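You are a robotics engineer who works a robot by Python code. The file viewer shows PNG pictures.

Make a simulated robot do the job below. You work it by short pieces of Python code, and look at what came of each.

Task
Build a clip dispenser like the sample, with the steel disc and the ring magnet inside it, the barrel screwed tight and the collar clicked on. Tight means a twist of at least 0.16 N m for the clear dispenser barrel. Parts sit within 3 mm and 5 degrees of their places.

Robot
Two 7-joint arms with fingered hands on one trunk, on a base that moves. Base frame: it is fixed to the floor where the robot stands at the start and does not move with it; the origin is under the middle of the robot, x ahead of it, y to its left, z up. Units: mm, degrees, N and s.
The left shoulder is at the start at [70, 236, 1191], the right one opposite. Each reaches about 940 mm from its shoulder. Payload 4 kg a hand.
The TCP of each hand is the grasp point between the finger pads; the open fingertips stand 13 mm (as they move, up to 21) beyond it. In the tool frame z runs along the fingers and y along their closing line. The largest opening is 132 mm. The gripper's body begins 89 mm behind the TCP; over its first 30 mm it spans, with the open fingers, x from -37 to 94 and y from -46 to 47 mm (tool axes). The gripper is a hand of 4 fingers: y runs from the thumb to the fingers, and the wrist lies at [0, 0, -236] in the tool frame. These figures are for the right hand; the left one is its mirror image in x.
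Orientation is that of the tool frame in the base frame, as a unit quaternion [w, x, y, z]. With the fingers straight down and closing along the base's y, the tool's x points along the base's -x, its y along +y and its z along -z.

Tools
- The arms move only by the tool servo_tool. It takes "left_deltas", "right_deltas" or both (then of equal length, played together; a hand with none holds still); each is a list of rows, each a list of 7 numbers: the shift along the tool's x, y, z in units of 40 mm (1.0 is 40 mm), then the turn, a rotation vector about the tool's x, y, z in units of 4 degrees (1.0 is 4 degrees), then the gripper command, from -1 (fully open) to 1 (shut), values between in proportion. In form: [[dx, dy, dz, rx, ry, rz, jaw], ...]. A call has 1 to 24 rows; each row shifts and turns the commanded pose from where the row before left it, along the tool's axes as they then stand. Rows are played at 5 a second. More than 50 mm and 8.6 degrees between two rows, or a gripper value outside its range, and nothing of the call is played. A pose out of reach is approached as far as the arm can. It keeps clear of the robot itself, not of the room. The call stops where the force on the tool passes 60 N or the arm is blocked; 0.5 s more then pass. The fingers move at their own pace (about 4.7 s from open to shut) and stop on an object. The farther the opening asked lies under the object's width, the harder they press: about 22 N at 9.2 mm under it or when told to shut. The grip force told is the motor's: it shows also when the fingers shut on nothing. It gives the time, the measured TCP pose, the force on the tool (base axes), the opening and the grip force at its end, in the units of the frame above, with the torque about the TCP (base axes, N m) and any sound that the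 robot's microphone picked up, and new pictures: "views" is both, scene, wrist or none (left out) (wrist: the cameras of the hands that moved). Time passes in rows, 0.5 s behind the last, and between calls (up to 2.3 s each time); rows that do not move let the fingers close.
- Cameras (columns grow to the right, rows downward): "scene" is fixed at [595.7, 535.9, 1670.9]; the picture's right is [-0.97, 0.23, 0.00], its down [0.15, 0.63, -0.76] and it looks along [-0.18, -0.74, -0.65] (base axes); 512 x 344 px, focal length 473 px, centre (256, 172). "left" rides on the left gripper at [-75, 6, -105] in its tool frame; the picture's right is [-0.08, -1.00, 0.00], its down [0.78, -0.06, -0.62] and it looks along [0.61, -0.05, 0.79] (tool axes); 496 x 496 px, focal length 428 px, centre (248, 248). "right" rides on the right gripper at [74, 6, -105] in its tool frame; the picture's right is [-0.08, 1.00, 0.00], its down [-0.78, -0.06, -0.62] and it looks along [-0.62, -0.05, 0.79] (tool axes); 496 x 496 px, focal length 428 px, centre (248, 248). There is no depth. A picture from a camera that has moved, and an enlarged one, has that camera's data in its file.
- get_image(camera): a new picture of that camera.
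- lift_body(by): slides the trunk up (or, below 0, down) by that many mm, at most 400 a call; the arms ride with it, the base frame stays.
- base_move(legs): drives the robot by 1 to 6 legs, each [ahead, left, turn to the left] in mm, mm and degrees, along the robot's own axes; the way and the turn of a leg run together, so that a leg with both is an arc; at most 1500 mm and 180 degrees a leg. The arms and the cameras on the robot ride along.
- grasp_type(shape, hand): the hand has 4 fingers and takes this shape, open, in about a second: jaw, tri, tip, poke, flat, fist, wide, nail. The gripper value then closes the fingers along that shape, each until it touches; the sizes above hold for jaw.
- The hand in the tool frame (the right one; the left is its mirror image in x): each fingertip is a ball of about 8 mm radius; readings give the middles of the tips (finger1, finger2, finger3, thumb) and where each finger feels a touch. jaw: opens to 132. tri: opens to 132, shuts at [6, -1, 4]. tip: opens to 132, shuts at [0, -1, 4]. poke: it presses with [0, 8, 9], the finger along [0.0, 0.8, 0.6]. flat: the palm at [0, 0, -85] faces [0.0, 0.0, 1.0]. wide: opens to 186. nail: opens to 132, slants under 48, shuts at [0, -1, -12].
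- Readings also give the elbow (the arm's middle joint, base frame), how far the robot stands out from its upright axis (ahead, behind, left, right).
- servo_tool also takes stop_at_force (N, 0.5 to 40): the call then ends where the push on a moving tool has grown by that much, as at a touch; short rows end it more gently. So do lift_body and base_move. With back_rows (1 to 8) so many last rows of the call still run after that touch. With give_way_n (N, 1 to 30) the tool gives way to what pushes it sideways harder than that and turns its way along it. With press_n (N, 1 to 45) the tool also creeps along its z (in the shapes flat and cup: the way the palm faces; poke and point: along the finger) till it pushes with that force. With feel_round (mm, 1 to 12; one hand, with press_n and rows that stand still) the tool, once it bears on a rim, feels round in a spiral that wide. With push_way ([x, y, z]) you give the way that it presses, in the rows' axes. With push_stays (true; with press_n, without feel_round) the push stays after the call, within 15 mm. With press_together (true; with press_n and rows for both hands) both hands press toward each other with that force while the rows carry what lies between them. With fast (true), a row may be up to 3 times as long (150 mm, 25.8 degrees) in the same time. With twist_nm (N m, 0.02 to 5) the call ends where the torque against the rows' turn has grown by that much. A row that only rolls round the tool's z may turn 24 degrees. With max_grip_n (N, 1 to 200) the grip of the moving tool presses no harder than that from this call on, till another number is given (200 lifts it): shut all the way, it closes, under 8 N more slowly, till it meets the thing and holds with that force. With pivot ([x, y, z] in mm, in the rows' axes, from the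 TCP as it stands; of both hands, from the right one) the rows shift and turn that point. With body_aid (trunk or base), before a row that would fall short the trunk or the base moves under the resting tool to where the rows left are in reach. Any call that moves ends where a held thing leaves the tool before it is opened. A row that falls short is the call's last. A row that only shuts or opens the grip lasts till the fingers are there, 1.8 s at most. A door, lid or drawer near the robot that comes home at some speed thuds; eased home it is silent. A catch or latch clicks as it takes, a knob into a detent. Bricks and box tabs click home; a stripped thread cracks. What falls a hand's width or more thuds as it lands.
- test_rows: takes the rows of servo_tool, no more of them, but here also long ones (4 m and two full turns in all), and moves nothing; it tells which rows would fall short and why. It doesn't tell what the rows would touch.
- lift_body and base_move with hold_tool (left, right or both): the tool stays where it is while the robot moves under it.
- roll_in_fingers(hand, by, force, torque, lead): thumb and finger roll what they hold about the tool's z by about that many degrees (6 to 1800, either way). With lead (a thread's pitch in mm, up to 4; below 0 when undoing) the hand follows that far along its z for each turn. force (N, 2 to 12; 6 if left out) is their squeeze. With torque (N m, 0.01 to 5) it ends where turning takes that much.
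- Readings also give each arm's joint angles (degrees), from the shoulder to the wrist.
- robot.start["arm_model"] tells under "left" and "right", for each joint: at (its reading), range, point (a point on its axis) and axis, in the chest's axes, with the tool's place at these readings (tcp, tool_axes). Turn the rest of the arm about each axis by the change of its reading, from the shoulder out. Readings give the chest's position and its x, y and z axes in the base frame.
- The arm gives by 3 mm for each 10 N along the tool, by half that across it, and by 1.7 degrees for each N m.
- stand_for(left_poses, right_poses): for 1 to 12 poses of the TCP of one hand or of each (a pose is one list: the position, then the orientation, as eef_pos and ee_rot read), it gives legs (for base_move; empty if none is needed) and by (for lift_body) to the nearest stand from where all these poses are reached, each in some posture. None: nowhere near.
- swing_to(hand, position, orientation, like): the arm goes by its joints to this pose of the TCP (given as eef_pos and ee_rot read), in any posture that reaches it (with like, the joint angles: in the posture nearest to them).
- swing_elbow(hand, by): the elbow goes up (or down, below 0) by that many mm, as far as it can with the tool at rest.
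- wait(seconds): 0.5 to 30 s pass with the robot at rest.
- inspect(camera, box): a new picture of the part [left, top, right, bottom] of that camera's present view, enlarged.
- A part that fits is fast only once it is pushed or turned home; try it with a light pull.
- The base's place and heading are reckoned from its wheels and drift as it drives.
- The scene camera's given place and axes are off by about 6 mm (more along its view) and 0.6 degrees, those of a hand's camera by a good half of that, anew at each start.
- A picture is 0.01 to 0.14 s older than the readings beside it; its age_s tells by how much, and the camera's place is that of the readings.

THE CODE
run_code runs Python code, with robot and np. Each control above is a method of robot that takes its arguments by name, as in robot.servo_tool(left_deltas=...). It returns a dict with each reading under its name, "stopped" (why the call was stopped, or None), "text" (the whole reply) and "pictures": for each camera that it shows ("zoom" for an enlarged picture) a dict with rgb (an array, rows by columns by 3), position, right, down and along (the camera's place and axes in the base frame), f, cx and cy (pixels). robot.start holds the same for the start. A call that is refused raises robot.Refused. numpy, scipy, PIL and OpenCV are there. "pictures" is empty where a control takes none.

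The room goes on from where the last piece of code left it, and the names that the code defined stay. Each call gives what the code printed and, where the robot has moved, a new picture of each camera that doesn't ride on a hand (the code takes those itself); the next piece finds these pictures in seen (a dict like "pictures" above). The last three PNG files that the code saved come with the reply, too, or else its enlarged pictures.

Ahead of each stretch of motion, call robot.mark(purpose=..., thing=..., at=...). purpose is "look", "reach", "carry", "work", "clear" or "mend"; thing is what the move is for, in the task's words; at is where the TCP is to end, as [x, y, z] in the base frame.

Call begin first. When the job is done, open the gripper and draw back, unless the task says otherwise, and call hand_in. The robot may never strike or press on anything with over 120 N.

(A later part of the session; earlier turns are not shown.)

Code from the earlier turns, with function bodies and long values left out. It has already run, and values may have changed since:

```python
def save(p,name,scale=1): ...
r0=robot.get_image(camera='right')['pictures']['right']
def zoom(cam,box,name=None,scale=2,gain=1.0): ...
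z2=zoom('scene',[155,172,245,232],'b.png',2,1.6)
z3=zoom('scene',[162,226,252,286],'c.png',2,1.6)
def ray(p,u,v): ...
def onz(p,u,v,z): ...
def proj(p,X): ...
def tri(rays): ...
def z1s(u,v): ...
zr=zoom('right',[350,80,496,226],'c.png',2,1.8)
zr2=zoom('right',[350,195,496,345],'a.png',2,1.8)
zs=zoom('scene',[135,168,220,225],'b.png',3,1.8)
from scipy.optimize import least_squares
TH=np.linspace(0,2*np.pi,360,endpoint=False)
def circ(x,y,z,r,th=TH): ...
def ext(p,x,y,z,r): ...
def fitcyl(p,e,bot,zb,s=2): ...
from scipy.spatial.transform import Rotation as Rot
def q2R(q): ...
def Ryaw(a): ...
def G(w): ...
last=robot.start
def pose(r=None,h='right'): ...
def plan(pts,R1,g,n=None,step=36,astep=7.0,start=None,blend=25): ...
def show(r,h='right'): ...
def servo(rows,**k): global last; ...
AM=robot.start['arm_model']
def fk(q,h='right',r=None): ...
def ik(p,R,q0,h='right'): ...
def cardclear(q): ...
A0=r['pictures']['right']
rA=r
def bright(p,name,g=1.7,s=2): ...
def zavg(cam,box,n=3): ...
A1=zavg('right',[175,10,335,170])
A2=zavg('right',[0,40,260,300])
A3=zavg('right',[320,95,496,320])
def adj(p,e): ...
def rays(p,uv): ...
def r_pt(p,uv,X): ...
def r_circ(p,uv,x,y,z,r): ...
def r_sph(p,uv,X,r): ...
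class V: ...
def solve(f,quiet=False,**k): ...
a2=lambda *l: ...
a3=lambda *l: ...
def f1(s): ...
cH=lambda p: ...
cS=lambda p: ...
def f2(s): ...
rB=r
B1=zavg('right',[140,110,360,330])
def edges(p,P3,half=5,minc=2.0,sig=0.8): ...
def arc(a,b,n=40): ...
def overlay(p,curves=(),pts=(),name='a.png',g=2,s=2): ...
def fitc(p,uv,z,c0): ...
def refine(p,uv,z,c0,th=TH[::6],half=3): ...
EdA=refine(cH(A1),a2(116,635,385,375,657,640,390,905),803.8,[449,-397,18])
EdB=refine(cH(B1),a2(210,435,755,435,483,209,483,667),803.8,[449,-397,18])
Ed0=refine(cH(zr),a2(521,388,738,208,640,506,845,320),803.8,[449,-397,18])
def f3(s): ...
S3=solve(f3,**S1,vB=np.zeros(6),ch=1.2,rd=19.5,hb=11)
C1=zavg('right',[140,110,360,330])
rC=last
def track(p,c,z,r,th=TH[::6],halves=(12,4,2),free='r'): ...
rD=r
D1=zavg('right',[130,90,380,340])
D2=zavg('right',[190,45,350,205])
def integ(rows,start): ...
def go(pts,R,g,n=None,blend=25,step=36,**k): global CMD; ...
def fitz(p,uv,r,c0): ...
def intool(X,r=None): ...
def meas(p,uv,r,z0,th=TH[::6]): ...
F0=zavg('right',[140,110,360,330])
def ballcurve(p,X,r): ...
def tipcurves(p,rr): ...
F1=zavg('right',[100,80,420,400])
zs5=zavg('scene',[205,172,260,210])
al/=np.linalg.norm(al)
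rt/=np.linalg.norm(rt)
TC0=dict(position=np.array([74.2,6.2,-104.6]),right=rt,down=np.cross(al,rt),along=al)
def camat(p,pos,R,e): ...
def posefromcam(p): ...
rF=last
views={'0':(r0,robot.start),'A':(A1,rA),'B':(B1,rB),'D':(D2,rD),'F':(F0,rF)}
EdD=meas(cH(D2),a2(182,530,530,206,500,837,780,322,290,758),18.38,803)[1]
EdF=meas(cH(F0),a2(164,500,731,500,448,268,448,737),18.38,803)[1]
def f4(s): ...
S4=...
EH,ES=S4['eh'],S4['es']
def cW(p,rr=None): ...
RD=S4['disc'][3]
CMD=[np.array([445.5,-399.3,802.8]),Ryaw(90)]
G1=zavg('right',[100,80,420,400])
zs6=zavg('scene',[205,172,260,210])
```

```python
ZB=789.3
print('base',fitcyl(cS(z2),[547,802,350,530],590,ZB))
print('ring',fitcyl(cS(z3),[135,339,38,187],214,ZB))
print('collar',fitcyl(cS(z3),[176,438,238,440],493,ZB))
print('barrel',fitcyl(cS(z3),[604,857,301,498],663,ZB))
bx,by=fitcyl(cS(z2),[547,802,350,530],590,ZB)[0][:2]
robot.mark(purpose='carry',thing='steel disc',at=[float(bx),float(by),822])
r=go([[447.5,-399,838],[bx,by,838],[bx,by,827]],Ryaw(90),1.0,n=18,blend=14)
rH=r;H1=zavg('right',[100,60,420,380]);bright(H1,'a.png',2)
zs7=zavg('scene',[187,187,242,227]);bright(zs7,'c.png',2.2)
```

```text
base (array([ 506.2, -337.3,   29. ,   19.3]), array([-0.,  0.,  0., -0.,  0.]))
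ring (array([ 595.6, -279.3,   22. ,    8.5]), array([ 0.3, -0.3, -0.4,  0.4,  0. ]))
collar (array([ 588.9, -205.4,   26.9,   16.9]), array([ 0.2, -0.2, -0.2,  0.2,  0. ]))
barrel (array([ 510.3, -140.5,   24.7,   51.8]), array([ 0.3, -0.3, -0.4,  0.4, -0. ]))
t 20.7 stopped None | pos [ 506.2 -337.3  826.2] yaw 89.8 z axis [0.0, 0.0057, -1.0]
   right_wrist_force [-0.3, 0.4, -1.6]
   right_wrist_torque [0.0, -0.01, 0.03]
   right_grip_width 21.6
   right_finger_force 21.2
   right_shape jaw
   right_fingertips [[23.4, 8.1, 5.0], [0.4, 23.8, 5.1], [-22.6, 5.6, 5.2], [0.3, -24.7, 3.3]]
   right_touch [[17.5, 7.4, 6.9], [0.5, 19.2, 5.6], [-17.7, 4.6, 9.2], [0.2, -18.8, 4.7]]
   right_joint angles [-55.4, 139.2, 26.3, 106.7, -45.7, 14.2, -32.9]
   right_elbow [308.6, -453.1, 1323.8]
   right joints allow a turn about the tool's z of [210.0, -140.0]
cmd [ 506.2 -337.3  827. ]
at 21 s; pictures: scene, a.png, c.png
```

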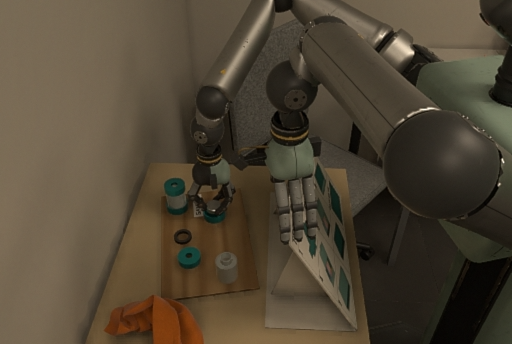

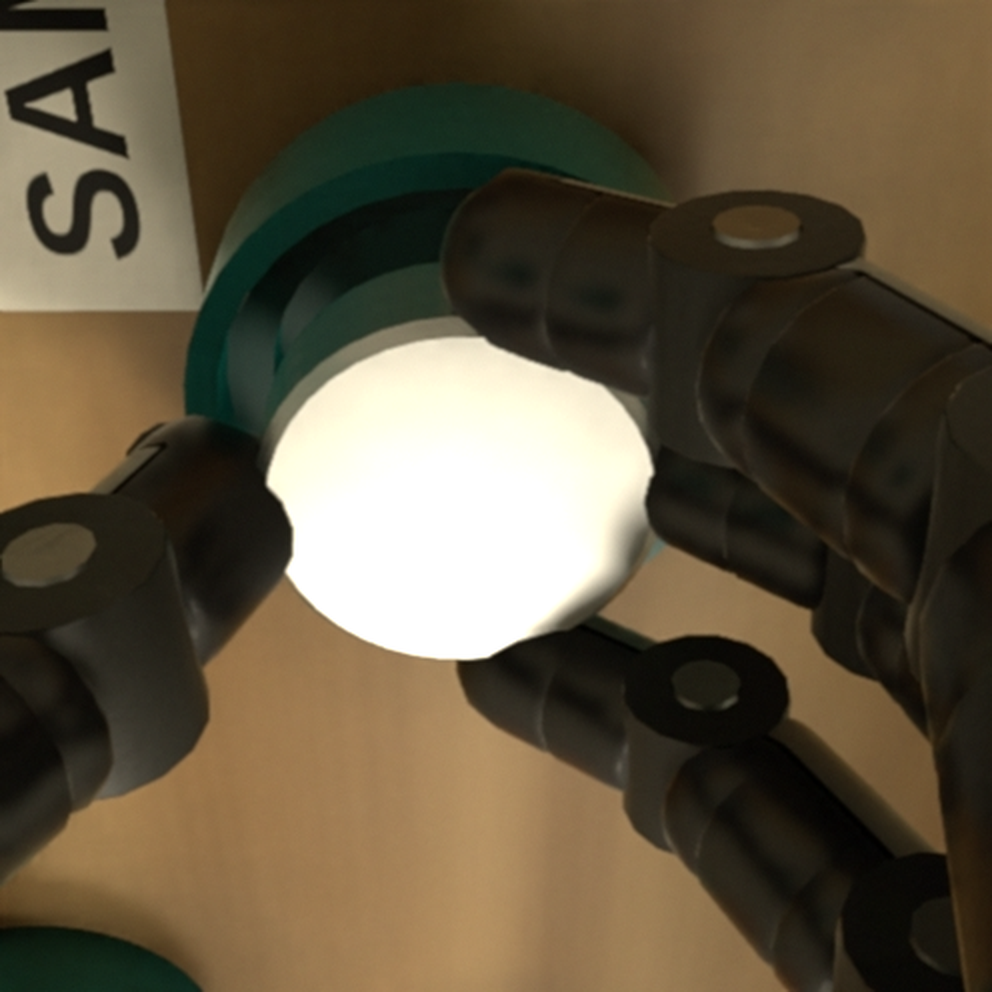

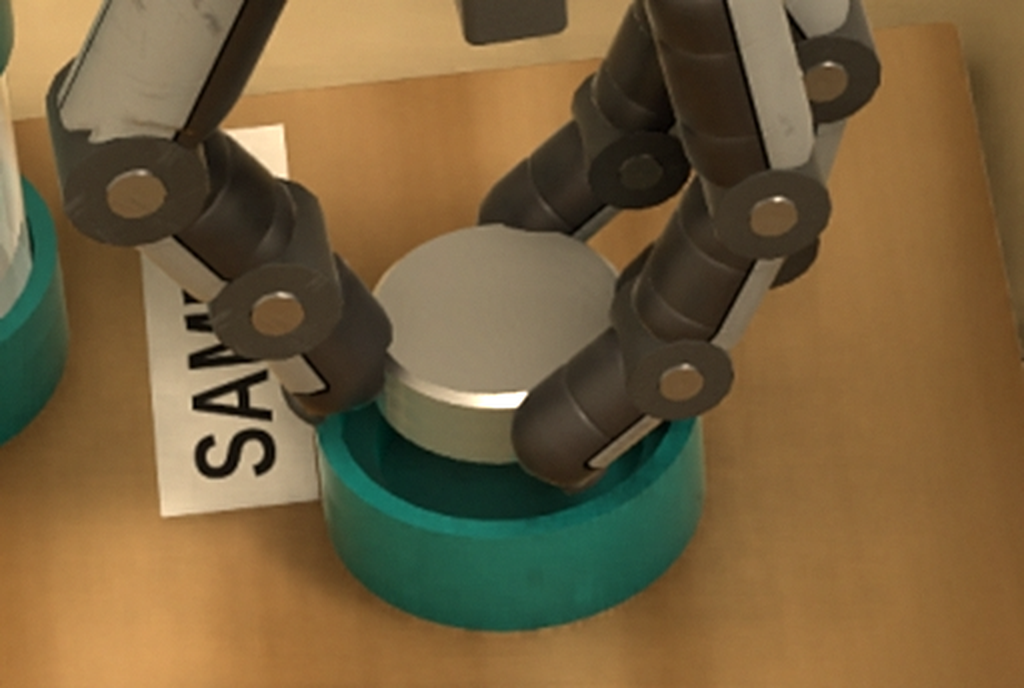

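```python
RO,RI,HB=29.05,25.45,19.3
def shifted(p,t):
    q=dict(p);q['position']=np.array(p['position'])+t;return q
def f5(s):
    h=cW(H1,rH);c=shifted(cS(zs7),s['t']);b=s['b'];d=s['d']
    return [s['t']/1.5,r_circ(h,a2(266,484,470,336,450,659,655,470,320,390,330,615),*d,RD)/.15,
      r_circ(h,a2(184,390,440,153,215,280,320,185),*b,RO)/.2,r_circ(h,a2(218,385,450,189),*b,RI)/.3,r_circ(h,a2(455,84,330,118,600,127),b[0],b[1],b[2]-HB,RO)/.3,
      r_circ(c,a2(505,629,400,604,640,595),b[0],b[1],b[2]-HB,RO)/.3,r_circ(c,a2(500,537,316,430,702,425),*b,RO)/.3,r_circ(c,a2(500,520),*b,RI)/.3,
      r_circ(c,a2(500,224,490,393,376,310),*d,RD)/.3]
S5=solve(f5,t=np.zeros(3),b=[506,-337,808],d=[506,-337,826])
print('disc-base',S5['d']-S5['b'],'disc in tool',intool(S5['d']),'base in tool',intool(S5['b']))
b=S5['b'];d=S5['d']
overlay(cW(H1),[circ(*b,RO),circ(*b,RI),circ(b[0],b[1],b[2]-HB,RO),circ(*d,RD),circ(d[0],d[1],d[2]-12.5,19.8)],[],'a.png',2)
overlay(shifted(cS(zs7),S5['t']),[circ(*b,RO),circ(*b,RI),circ(b[0],b[1],b[2]-HB,RO),circ(*d,RD),circ(d[0],d[1],d[2]-12.5,19.8)],[],'b.png',2)
```

```text
t [ 0.53 -0.14 -0.29] +- [0.41 1.15 1.14]
b [ 506.29 -337.17  808.95] +- [0.18 0.23 0.6 ]
d [ 506.01 -338.26  827.09] +- [0.12 0.3  0.43]
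rms 0.9104081765168205 max 1.914487312013075
disc-base [-0.28 -1.09 18.14] disc in tool [ 0.96  0.19 -0.89] base in tool [-0.03 -0.09 17.25]
at 21 s; pictures: a.png, b.png
```

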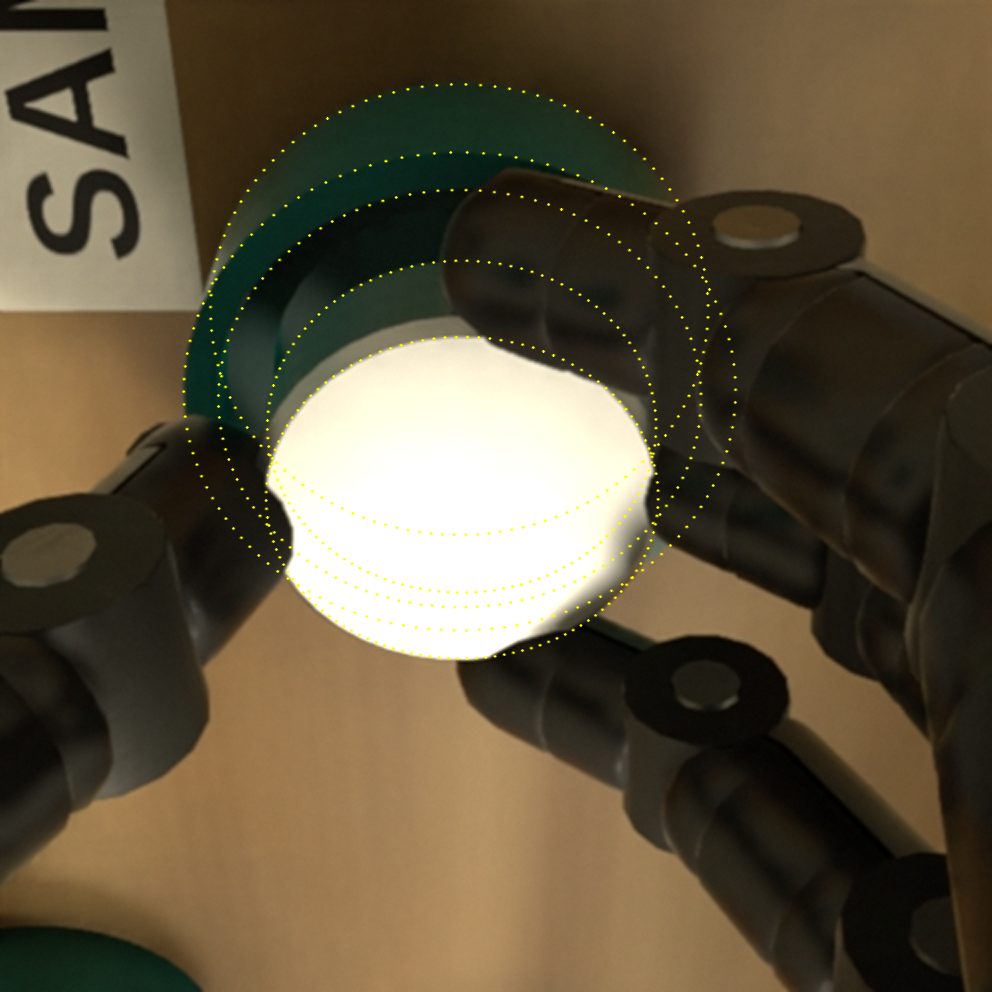

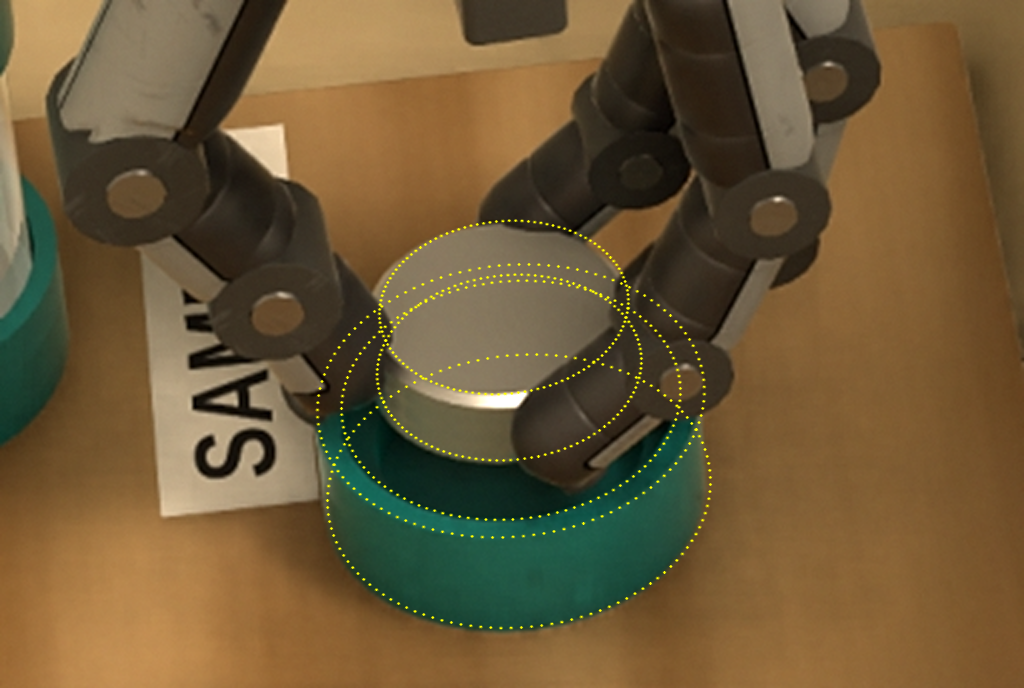

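```python
r=go([CMD[0]+[1.8,1.0,-2.2]],None,G(15),n=4)
def look_disc(b0,d0):
    h=zavg('right',[100,60,420,380]);c=zavg('scene',[187,187,242,227])
    d,E,m=track(cW(h),d0,d0[2],RD,[arc(20,100,20),arc(280,345,15)],halves=(16,6,2),free=None)
    d,E,m=track(cW(h),d,d[2],RD,[arc(20,100,20),arc(280,345,15),arc(175,200,6)],halves=(3,2),free='z')
    b,Eb,mb=track(cW(h),b0,b0[2]-HB,RO,arc(225,330,30),halves=(10,4,2),free=None)
    print('disc',d,m,'tool',intool(d),'base',b,mb,'disc-base',d[:2]-b[:2])
    overlay(cW(h),[circ(b[0],b[1],b0[2],RO)],[E,Eb],'a.png',2);bright(c,'b.png',2.2);return h,c
p,R=pose();I1,zs8=look_disc(S5['b'],p+R@np.array([1,2,-.9]))
```

```text
t 21.9 stopped None | pos [ 507.3 -336.5  825.2] yaw 89.8 z axis [0.0, 0.0057, -1.0]
   right_wrist_force [0.1, -0.3, -1.2]
   right_wrist_torque [0.0, 0.02, 0.01]
   right_grip_width 22.2
   right_finger_force 16.8
   right_shape jaw
   right_fingertips [[23.4, 8.1, 5.0], [0.4, 23.8, 5.1], [-22.6, 5.6, 5.2], [0.3, -24.7, 3.3]]
   right_touch [[18.2, 7.3, 8.1], [0.7, 18.0, 5.1], [-18.2, 3.6, 9.5], [0.1, -18.9, 4.6]]
   right_joint angles [-55.8, 139.4, 26.4, 106.3, -45.5, 14.2, -32.9]
   right_elbow [314.1, -452.5, 1321.6]
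   right joints allow a turn about the tool's z of [210.0, -140.0]
cmd [ 508.  -336.3  824.8]
disc [ 507.6  -337.25  825.88   18.53] 0.021 tool [ 0.74 -0.3  -0.68] base [ 506.33 -337.18  789.65   29.05] 0.031 disc-base [ 1.27 -0.07]
at 22 s; pictures: scene, a.png, b.png
```

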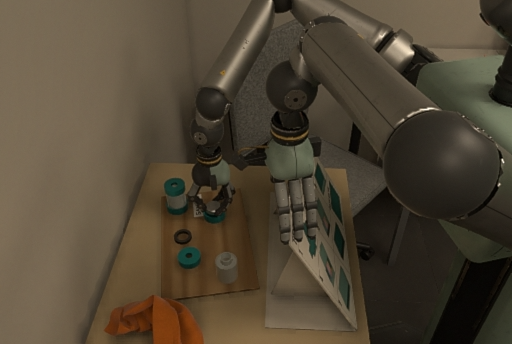

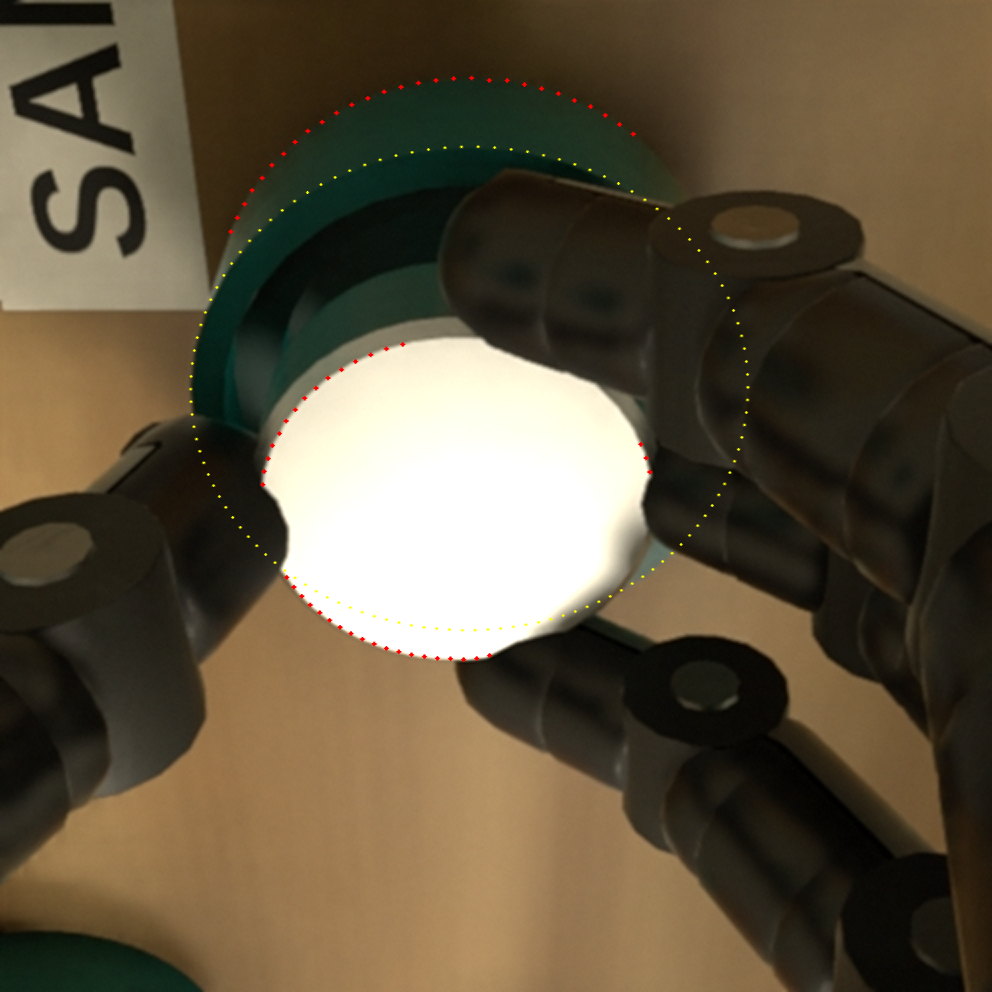

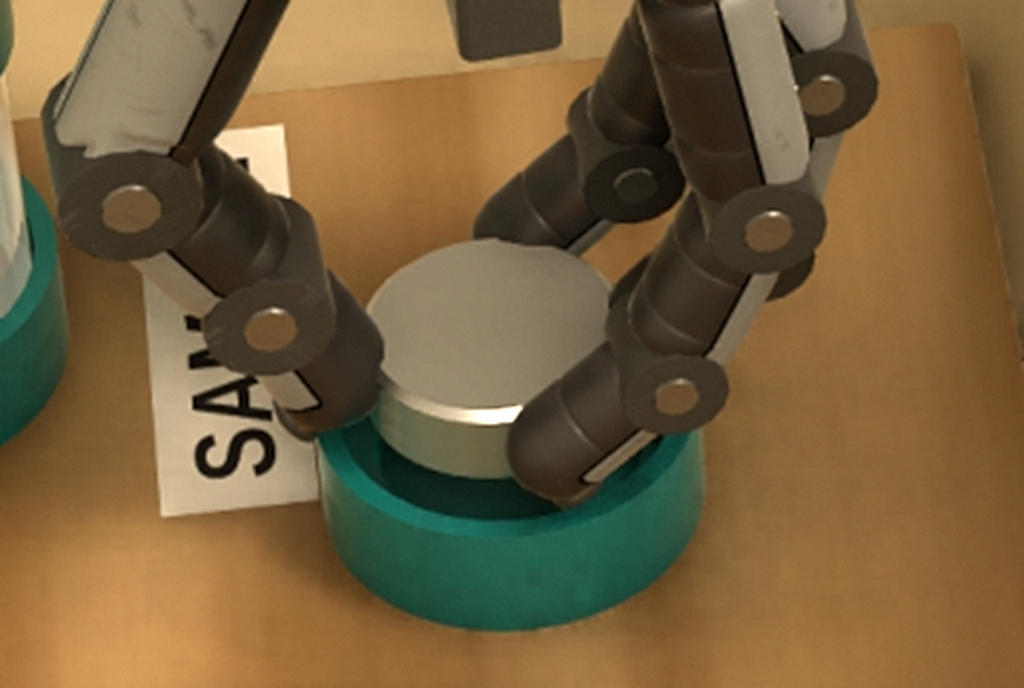

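```python
rows=plan([CMD[0]+[-1.6,0,-1.3]],None,G(15),n=2,start=CMD)+[[0,0,0,0,0,0,G(15)],[0,0,0,0,0,0,G(22.5)]]
r=servo(rows);CMD=integ(rows,CMD)
p,R=pose();I2,zs9=look_disc(S5['b'],p+R@np.array([.8,0,-.7]))
```

```text
t 23.1 stopped None | pos [ 505.5 -336.8  823.2] yaw 89.8 z axis [0.0, 0.0057, -1.0]
   left_mean force [-0.43, -0.42, 0.16]
   right_wrist_force [-0.3, 0.1, -0.6]
   right_mean force [0.29, -0.08, -1.28]
   right_wrist_torque [0.01, 0.0, 0.0]
   right_grip_width 23.1
   right_finger_force 0.1
   right_shape jaw
   right_fingertips [[23.3, 8.5, 6.2], [-0.3, 26.0, 4.6], [-22.6, 5.6, 5.2], [0.0, -27.0, 4.3]]
   right_touch [[17.0, 6.7, 7.0], [-0.4, 19.2, 6.4], [-17.6, 5.3, 8.1], [0.1, -19.3, 3.7]]
   right_joint angles [-55.8, 139.3, 26.3, 106.6, -45.4, 13.9, -32.8]
   right_elbow [310.0, -449.4, 1319.3]
   right joints allow a turn about the tool's z of [210.0, -140.0]
disc [ 505.43 -337.75  823.67   18.53] 0.046 tool [ 0.95  0.07 -0.48] base [ 506.01 -337.92  789.65   29.05] 0.039 disc-base [-0.58  0.17]
at 23 s; pictures: scene, a.png, b.png
```

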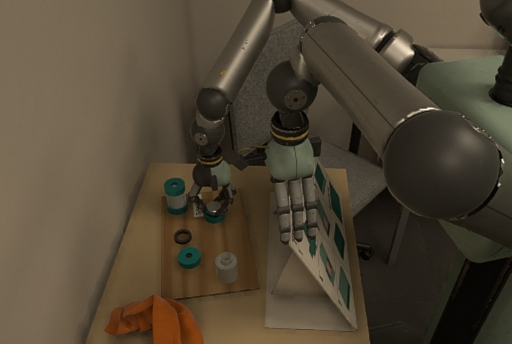

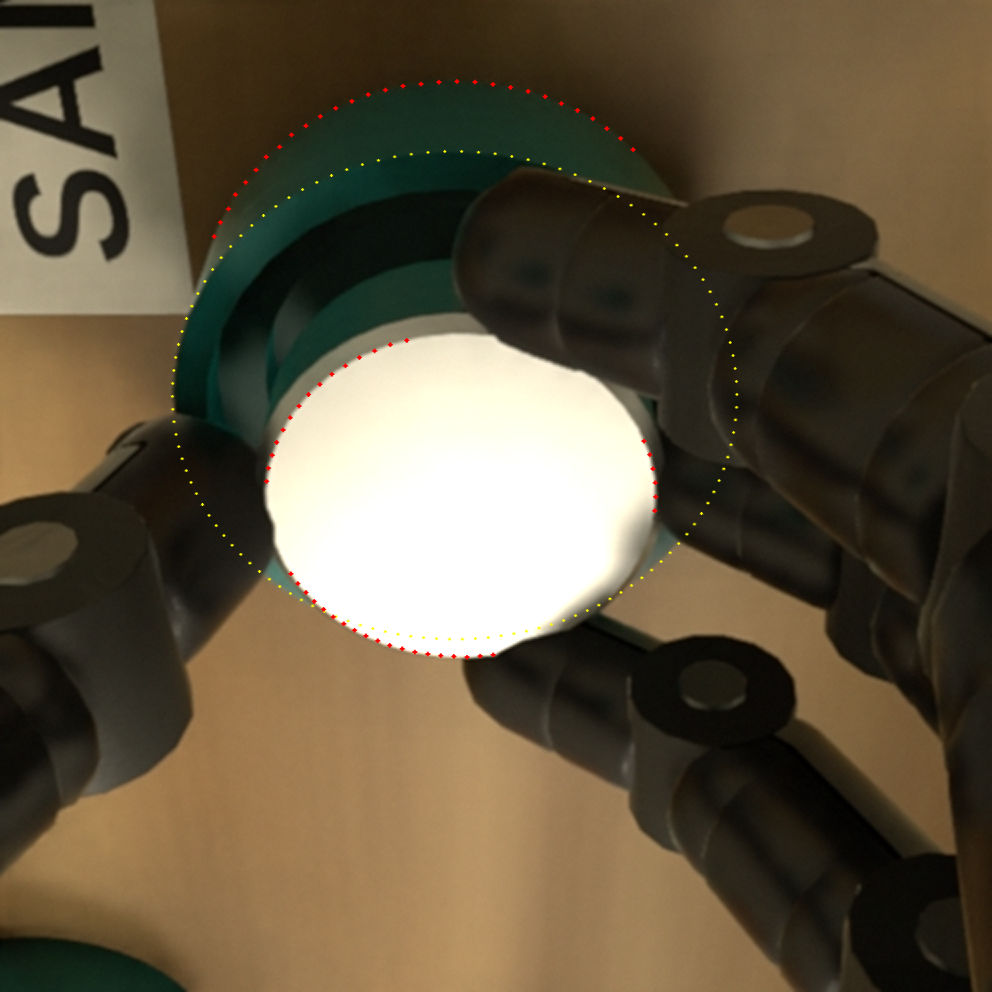

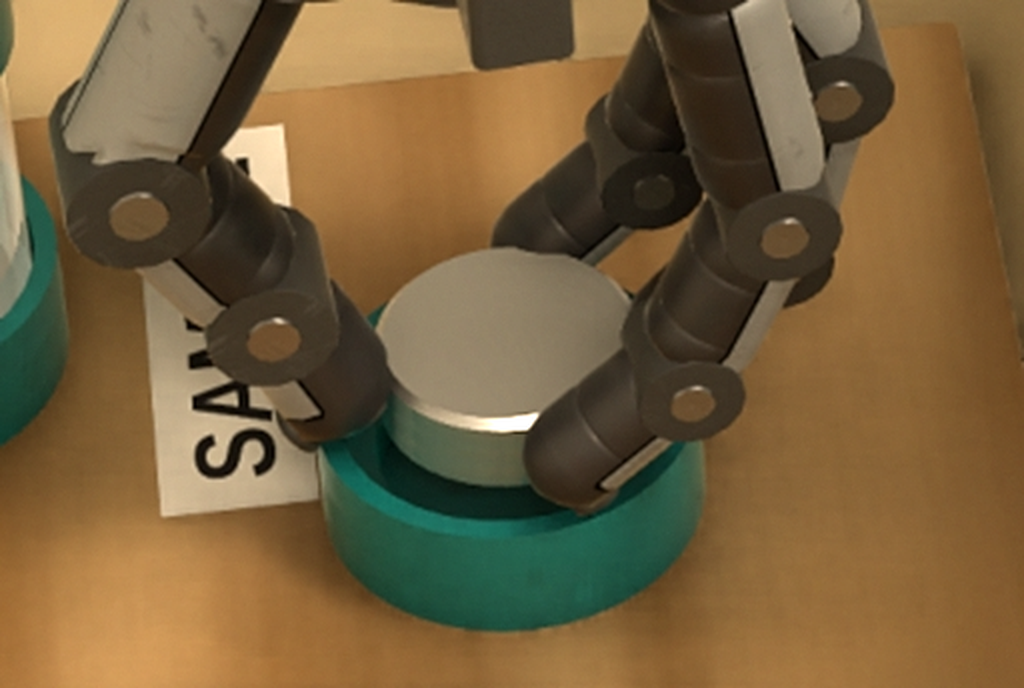

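```python
rows=plan([CMD[0]+[1.9,0,0]],None,G(22.5),n=1,start=CMD)+[[0,0,0,0,0,0,G(26)]]
r=servo(rows);CMD=integ(rows,CMD)
p,R=pose()
try: I3,zs10=look_disc(S5['b'],p+R@np.array([.8,1,-.5]))
except Exception as e: print(e)
```

```text
t 23.8 stopped None | pos [ 509.4 -336.5  823.2] yaw 89.8 z axis [0.0, 0.0057, -1.0]
   right_wrist_force [-0.3, -0.1, -1.3]
   right_wrist_torque [-0.02, 0.01, 0.01]
   right_grip_width 27.2
   right_finger_force 0.0
   right_shape jaw
   right_fingertips [[23.5, 10.7, 4.8], [0.3, 26.0, 4.8], [-23.4, 7.5, 4.3], [-0.8, -27.1, 2.6]]
   right_touch [[17.7, 8.1, 5.9], [-0.5, 20.0, 4.7], [-17.4, 6.1, 6.6], None]
   right_joint angles [-56.1, 139.6, 26.4, 106.1, -45.3, 14.2, -32.9]
   right_elbow [314.7, -449.1, 1318.7]
   right joints allow a turn about the tool's z of [210.0, -140.0]
disc [ 508.67 -337.46  824.45   18.53] 0.039 tool [ 0.95  0.73 -1.25] base [ 507.89 -337.27  789.65   29.05] 0.033 disc-base [ 0.77 -0.19]
at 24 s; pictures: scene, a.png, b.png
```

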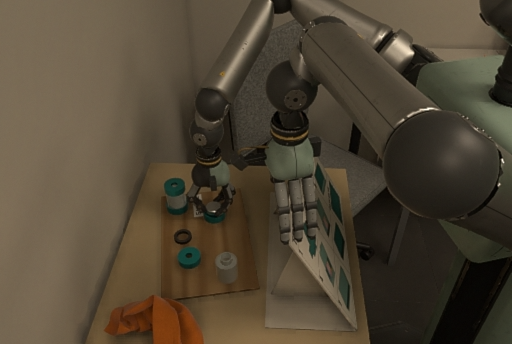

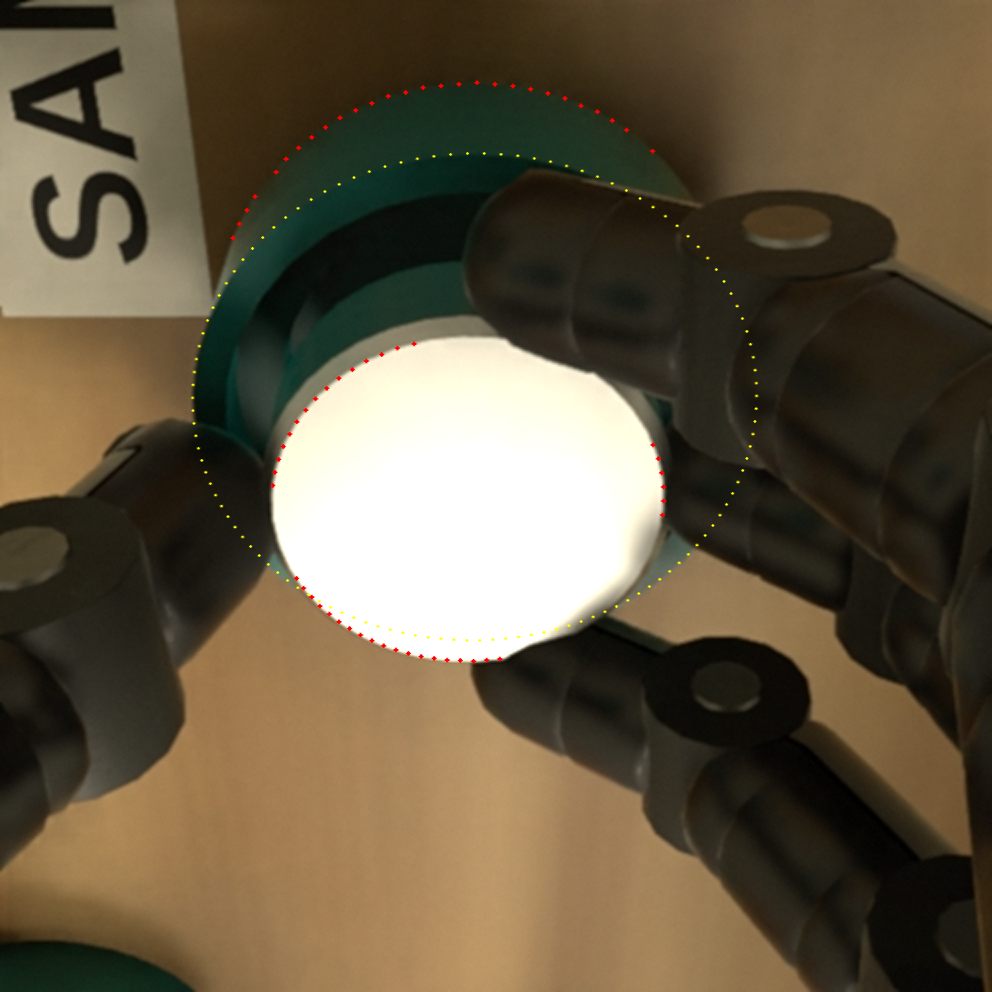

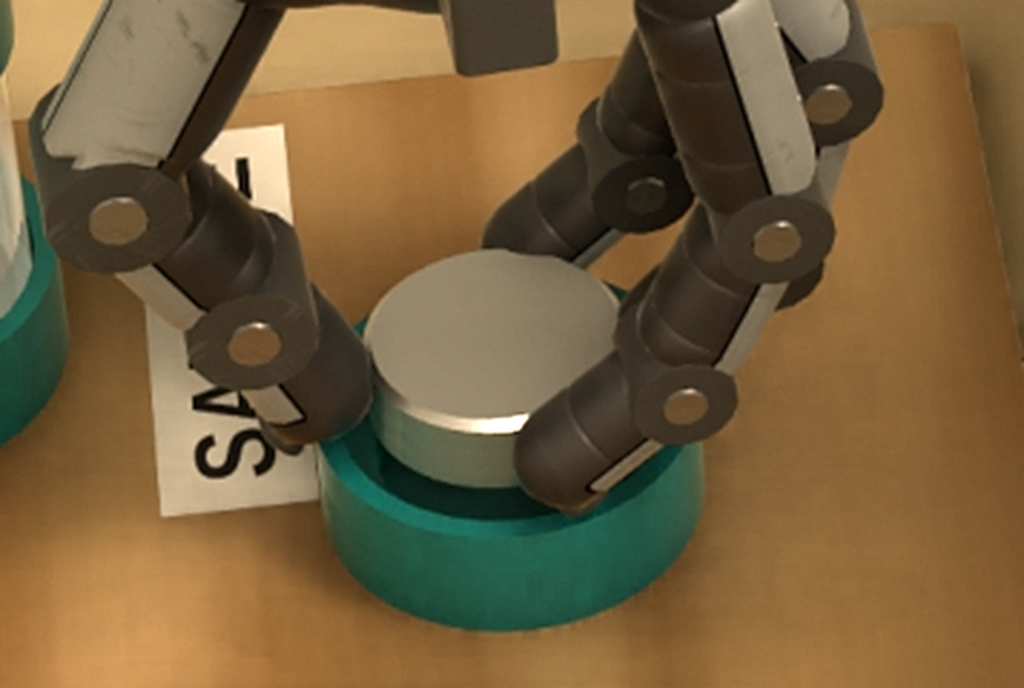

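```python
r=servo([[0,0,0,0,0,0,G(30)]])
p,R=pose()
try: I3,zs10=look_disc(S5['b'],p+R@np.array([.8,1.5,-.5]))
except Exception as e: print(e)
```

```text
t 24.6 stopped None | pos [ 508.5 -335.9  823. ] yaw 89.8 z axis [0.0014, 0.0042, -1.0]
   left_mean force [0.26, -0.24, -0.15]
   right_wrist_force [-0.8, -0.4, -0.3]
   right_mean force [-0.49, -0.11, -0.5]
   right_wrist_torque [0.01, 0.0, 0.0]
   right_grip_width 29.8
   right_finger_force 0.0
   right_shape jaw
   right_fingertips [[22.5, 13.1, 5.7], [0.5, 28.1, 4.6], [-23.3, 11.9, 4.2], [-0.3, -28.5, 3.1]]
   right_joint angles [-56.0, 139.6, 26.4, 106.1, -45.4, 14.2, -32.9]
   right_elbow [310.2, -449.5, 1321.5]
   right joints allow a turn about the tool's z of [210.0, -140.0]
disc [ 506.23 -338.48  822.62   18.53] 0.106 tool [2.59 2.26 0.37] base [ 506.57 -337.07  789.65   29.05] 0.039 disc-base [-0.34 -1.4 ]
at 25 s; pictures: scene, a.png, b.png
```

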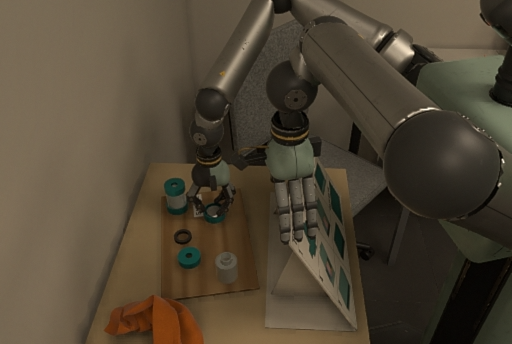

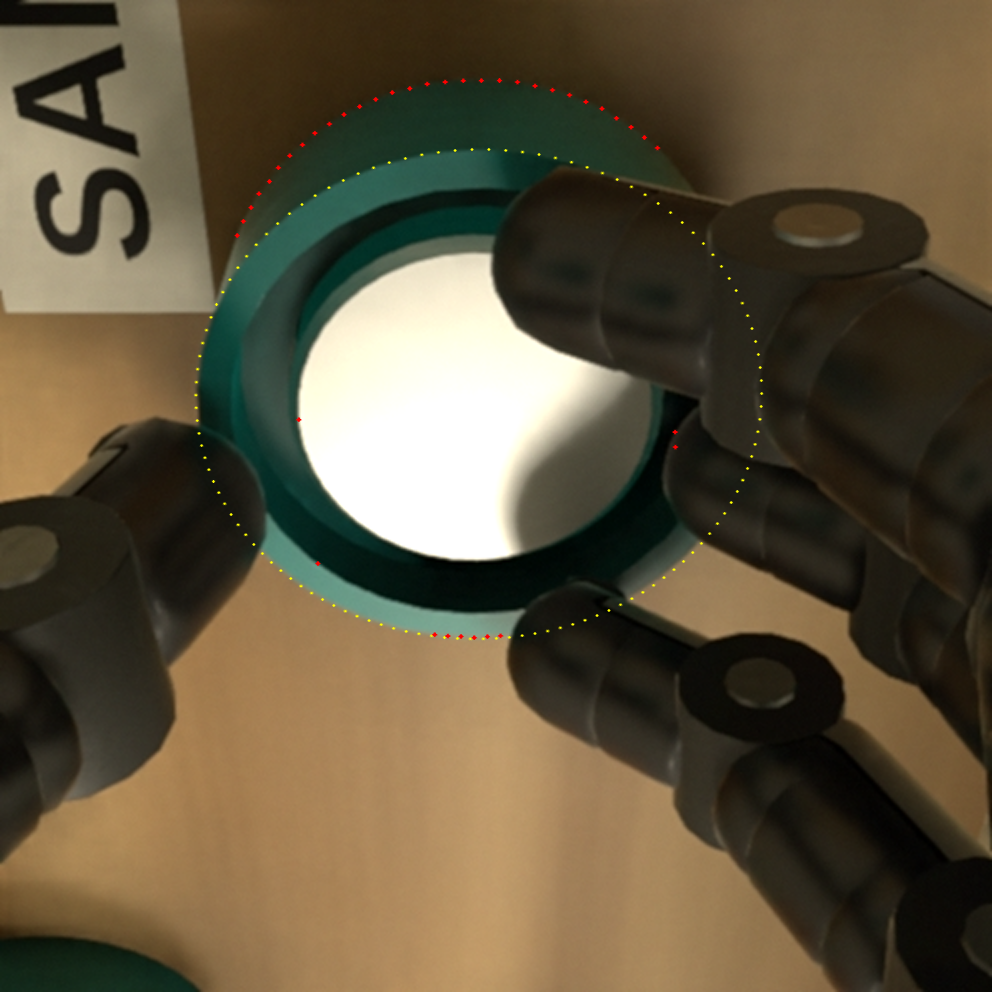

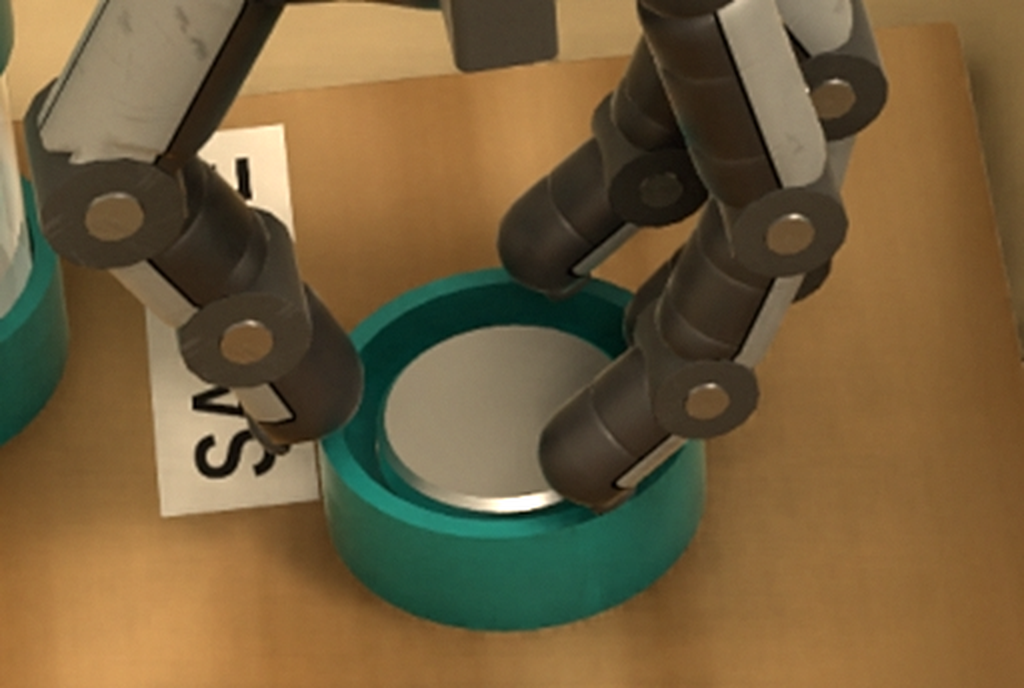

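```python
rI=last
def r_circ3(p,uv,c,tilt,r):
    n=np.array([np.tan(np.radians(tilt[0])),np.tan(np.radians(tilt[1])),1.]);o,d=rays(p,uv)
    P=o+d*(((c-o)@n)/(d@n))[:,None];return np.linalg.norm(P-c,axis=1)-r
h=cW(I3,rI);c=cS(zs10)
d1,Eh,m=meas(h,a2(298,410,480,252,470,560,652,400),RD,805,[arc(-88,185,50)]);print(d1,m)
c0=fitc(c,a2(384,420,515,325,500,497),805,[506,-337,18.5]);_,Ec,m=track(c,c0,805,c0[2],arc(-135,105),halves=(2,1.5))
b1,Ebh,m=meas(h,a2(200,390,480,150,470,637,670,550),RO,809,[arc(-90,0,20),arc(45,95,12)]);print(b1,m)
def f6(s):
    cc=shifted(c,s['t']);b=s['b']
    return [s['t']/1.5,r_circ3(h,Eh,s['d'],s['tilt'],RD)/.15,r_circ3(cc,Ec,s['d'],s['tilt'],RD)/.3,r_circ(h,Ebh,*b,RO)/.2,
       r_circ(cc,a2(500,537,702,425),*b,RO)/.2,r_circ(cc,a2(500,520),*b,RI)/.2,r_circ(cc,a2(505,630),b[0],b[1],b[2]-HB,RO)/.2]
S6=solve(f6,t=np.zeros(3),b=b1,d=d1,tilt=[0,0]);print('disc rel. to rim',S6['d']-S6['b'])
sb=fitcyl(cS(zs),[559,962,np.nan,757],855,ZB,s=3)[0];print('sample base',sb)
print('sample disc top',least_squares(lambda z:r_circ(cS(zs),a3(755,717,633,640,770,540),sb[0],sb[1],z[0],RD),[805]).x-ZB)
print('sample collar top',least_squares(lambda z:r_circ(cS(zs),a3(690,427,735,175),sb[0],sb[1],z[0],26.9),[865]).x-ZB,'bottom',least_squares(lambda z:r_circ(cS(zs),a3(700,519),sb[0],sb[1],z[0],26.9),[855]).x-ZB)
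bar=fitcyl(cS(z3),[604,857,301,498],663,ZB)[0]
print('neck',least_squares(lambda v:r_circ(cS(z3),a2(657,357,800,352,730,299,726,411),bar[0],bar[1],v[0],v[1]),[855,14]).x-[ZB,0])
q=np.array(last['right_joint angles'])
for y in (90,130,170,215):
    rows=plan([[508,-330,890],[510,-140.5,890],[510,-140.5,835]],Ryaw(y),G(70),start=CMD,blend=40)
    qq=ik(np.array([510,-140.5,835]),Ryaw(y),q)
    print(y,len(rows),robot.test_rows(right_deltas=rows)['text'][:200],qq.round(),cardclear(qq).round())
```

```text
[ 506.94 -336.66  806.84] 0.031
[ 506.52 -336.82  808.31] 0.046
t [ 0.47 -0.06 -0.87] +- [0.13 1.14 1.16]
b [ 506.42 -336.96  808.56] +- [0.1  0.13 0.21]
d [ 506.96 -336.54  806.61] +- [0.05 0.12 0.19]
tilt [ 0.02 -0.33] +- [0.32 0.19]
rms 0.44660716322011945 max 3.315854221122514
disc rel. to rim [ 0.54  0.43 -1.95]
sample base [ 596.4 -390.7   29.2   19.9]
sample disc top [17.69]
sample collar top [81.97] bottom [64.6]
neck [65.08 13.92]
90 12 right hand would fall short: row 9, 10, 11 (row 9: joint 1, 2 at its end (1 is at the shoulder); short by 29.0 mm and 0.0 degrees; another posture of the arm reaches the last pose; with body_aid the r [-66. 147.  51. 112. -55.   9. -15.] 132.0
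130 12 right hand would fall short: row 9, 10, 11 (row 9: joint 1, 2 at its end (1 is at the shoulder); short by 29.0 mm and 4.0 degrees; another posture of the arm reaches the last pose; with body_aid the r [-66. 147.  51. 112. -55.   9. -55.] 132.0
170 16 right hand would fall short: row 11, 12, 13, 14, 16 (row 11: joint 1, 2 at its end (1 is at the shoulder); short by 5.0 mm and 1.0 degrees; another posture of the arm reaches the last pose; with body_ [-66. 147.  51. 112. -55.   9. -95.] 132.0
215 24 right hand would fall short: row 17, 18, 19, 20, 22 (row 17: joint 1, 2 at its end (1 is at the shoulder); short by 14.0 mm and 5.0 degrees; another posture of the arm reaches the last pose; with body [ -66.  147.   51.  112.  -55.    9. -140.] 132.0
at 25 s; pictures: scene
```

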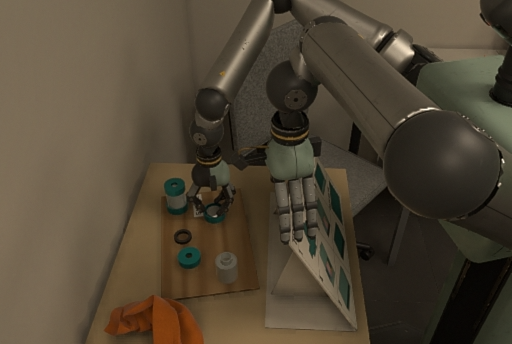

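```python
cT=lambda p:camat(p,np.zeros(3),np.eye(3),EH)
def onx(p,u,v,x):
    o,d=ray(p,u,v);return o+d*(x-o[0])/d[0]
print('f1 distal joint',onx(cT(A0),930/2,260/2,32),'edge',onx(cT(A0),850/2,258/2,31),'thumb',onx(cT(A0),143/2,485/2,10),onx(cT(A0),70/2,505/2,10))
for n in (16,20,24):
  for zt in (880,):
    rows=plan([[508,-330,zt],[510,-140.5,zt],[510,-140.5,875]],Ryaw(150),G(68),start=CMD,blend=40,n=n)
    print(n,robot.test_rows(right_deltas=rows)['text'])
print(robot.stand_for(right_poses=[[510,-140,835,0,0.707,-0.707,0],[510,-140,880,0,0.707,-0.707,0],[589,-205,803,0,0.707,-0.707,0],[596,-279,803,0,0.707,-0.707,0],[506,-337,890,0,0.707,-0.707,0]])['text'])
```

```text
f1 distal joint [ 32.    50.06 -14.3 ] edge [ 31.    42.98 -10.  ] thumb [ 10.   -45.09 -16.34] [ 10.   -53.44 -19.63]
16 right hand would fall short: row 13, 14, 15 (row 13: joint 1, 2 at its end (1 is at the shoulder); short by 19.0 mm and 5.0 degrees; another posture of the arm reaches the last pose; with body_aid the robot looks for a place from which the rows are in reach)
right fingertips at the last pose, as now bent (base frame): [[523.0, -163.0, 870.0], [496.0, -165.0, 870.0], [484.0, -139.0, 870.0], [524.0, -116.0, 872.0]]
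20 right hand would fall short: row 16, 17, 18, 19 (row 16: joint 1, 2 at its end (1 is at the shoulder); short by 16.0 mm and 4.0 degrees; another posture of the arm reaches the last pose; with body_aid the robot looks for a place from which the rows are in reach)
right fingertips at the last pose, as now bent (base frame): [[523.0, -163.0, 870.0], [496.0, -165.0, 870.0], [484.0, -140.0, 870.0], [524.0, -116.0, 872.0]]
24 right hand would fall short: row 19, 20, 21, 22 (row 19: joint 1, 2 at its end (1 is at the shoulder); short by 13.0 mm and 3.0 degrees; another posture of the arm reaches the last pose; with body_aid the robot looks for a place from which the rows are in reach)
right fingertips at the last pose, as now bent (base frame): [[523.0, -163.0, 870.0], [496.0, -165.0, 870.0], [484.0, -139.0, 870.0], [524.0, -116.0, 872.0]]
legs: []
by: 0.0
at 25 s; pictures: scene
```

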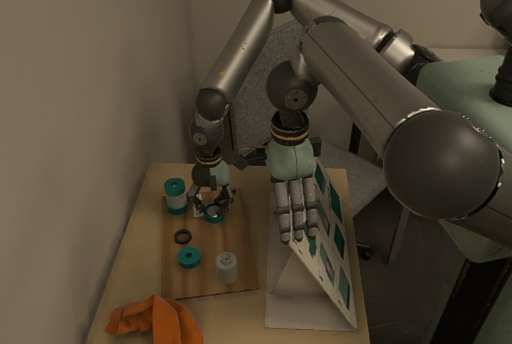

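```python
def ikj(p,R,q0,j,val):
    rg=np.array(AM['right']['range'])
    def f(q):
        P,Rr=fk(q); return np.r_[P[-1]-p,300*Rot.from_matrix(R.T@Rr).as_rotvec(),0.3*(q[j]-val)]
    o=least_squares(f,np.clip(q0,rg[:,0]+.1,rg[:,1]-.1),bounds=(rg[:,0],rg[:,1]));return o.x,np.abs(o.fun[:6]).max()
for p,y in [([510,-140.5,880],150),([510,-140.5,834],150),([506,-337,850],220),([589,-205,803],90)]:
    q=np.array(last['right_joint angles']);print(p)
    for j2 in (145,135,125,115,105,95,85):
        q,e=ikj(np.array(p),Ryaw(y),q,1,j2);P,_=fk(q);print('  ',q.round(),round(e,1),P[3].round(),P[4].round(),cardclear(q).round())
```

```text
[510, -140.5, 880]
   [-66. 147.  59. 111. -63.  12. -75.] 17.9 [ 357. -402. 1300.] [ 477. -169. 1199.] 135.0
   [-66. 147.  59. 111. -63.  12. -75.] 17.9 [ 357. -402. 1300.] [ 477. -169. 1199.] 135.0
   [-66. 147.  59. 111. -63.  12. -75.] 17.9 [ 357. -402. 1300.] [ 477. -169. 1199.] 135.0
   [-66. 147.  59. 111. -63.  12. -75.] 17.9 [ 357. -402. 1300.] [ 477. -169. 1199.] 135.0
   [-66. 147.  59. 111. -63.  12. -75.] 17.9 [ 357. -402. 1300.] [ 477. -169. 1199.] 135.0
   [-66. 147.  59. 111. -63.  12. -75.] 17.9 [ 357. -402. 1300.] [ 477. -169. 1199.] 135.0
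   [-66. 147.  59. 111. -63.  12. -75.] 17.9 [ 357. -402. 1300.] [ 477. -169. 1199.] 135.0
[510, -140.5, 834]
   [-66. 147.  51. 112. -54.   9. -75.] 26.5 [ 357. -405. 1297.] [ 474. -186. 1162.] 132.0
   [-66. 147.  51. 112. -54.   9. -75.] 26.5 [ 357. -405. 1297.] [ 474. -186. 1162.] 132.0
   [-66. 147.  51. 112. -54.   9. -75.] 26.5 [ 357. -405. 1297.] [ 474. -186. 1162.] 132.0
   [-66. 147.  51. 112. -54.   9. -75.] 26.5 [ 357. -405. 1297.] [ 474. -186. 1162.] 132.0
   [-66. 147.  51. 112. -54.   9. -75.] 26.5 [ 357. -405. 1297.] [ 474. -186. 1162.] 132.0
   [-66. 147.  51. 112. -54.   9. -75.] 26.5 [ 357. -405. 1297.] [ 474. -186. 1162.] 132.0
   [-66. 147.  51. 112. -54.   9. -75.] 26.5 [ 357. -405. 1297.] [ 474. -186. 1162.] 132.0
[506, -337, 850]
   [ -49.  145.   18.  108.  -39.   19. -160.] 0.0 [ 310. -427. 1357.] [ 484. -324. 1161.] 192.0
   [ -56.  135.   34.  106.  -54.   14. -166.] 0.0 [ 300. -469. 1313.] [ 490. -326. 1163.] 192.0
   [ -66.  128.   50.  105.  -67.    9. -170.] 0.1 [ 293. -494. 1268.] [ 496. -329. 1164.] 192.0
   [ -66.  128.   50.  105.  -67.    9. -170.] 0.2 [ 292. -494. 1268.] [ 496. -329. 1164.] 192.0
   [ -66.  128.   51.  105.  -67.    9. -170.] 0.4 [ 292. -494. 1268.] [ 496. -329. 1164.] 192.0
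   [ -66.  128.   51.  105.  -67.    9. -170.] 0.6 [ 292. -494. 1268.] [ 496. -330. 1164.] 192.0
   [ -66.  128.   51.  105.  -67.    9. -170.] 0.8 [ 291. -495. 1267.] [ 495. -330. 1164.] 191.0
[589, -205, 803]
   [-66. 147.  41.  99. -47.  13. -26.] 24.8 [ 357. -408. 1292.] [ 526. -245. 1136.] 204.0
   [-66. 147.  41.  99. -47.  13. -26.] 24.8 [ 357. -408. 1292.] [ 526. -245. 1136.] 204.0
   [-66. 147.  41.  99. -47.  13. -26.] 24.8 [ 357. -408. 1292.] [ 526. -245. 1136.] 204.0
   [-66. 147.  41.  99. -47.  13. -26.] 24.8 [ 357. -408. 1292.] [ 526. -245. 1136.] 204.0
   [-66. 147.  41.  99. -47.  13. -26.] 24.8 [ 357. -408. 1292.] [ 526. -245. 1136.] 204.0
   [-66. 147.  41.  99. -47.  13. -26.] 24.8 [ 357. -408. 1292.] [ 526. -245. 1136.] 204.0
   [-66. 147.  41.  99. -47.  13. -26.] 24.8 [ 357. -408. 1292.] [ 526. -245. 1136.] 204.0
at 25 s; pictures: none, as the robot has not moved
```

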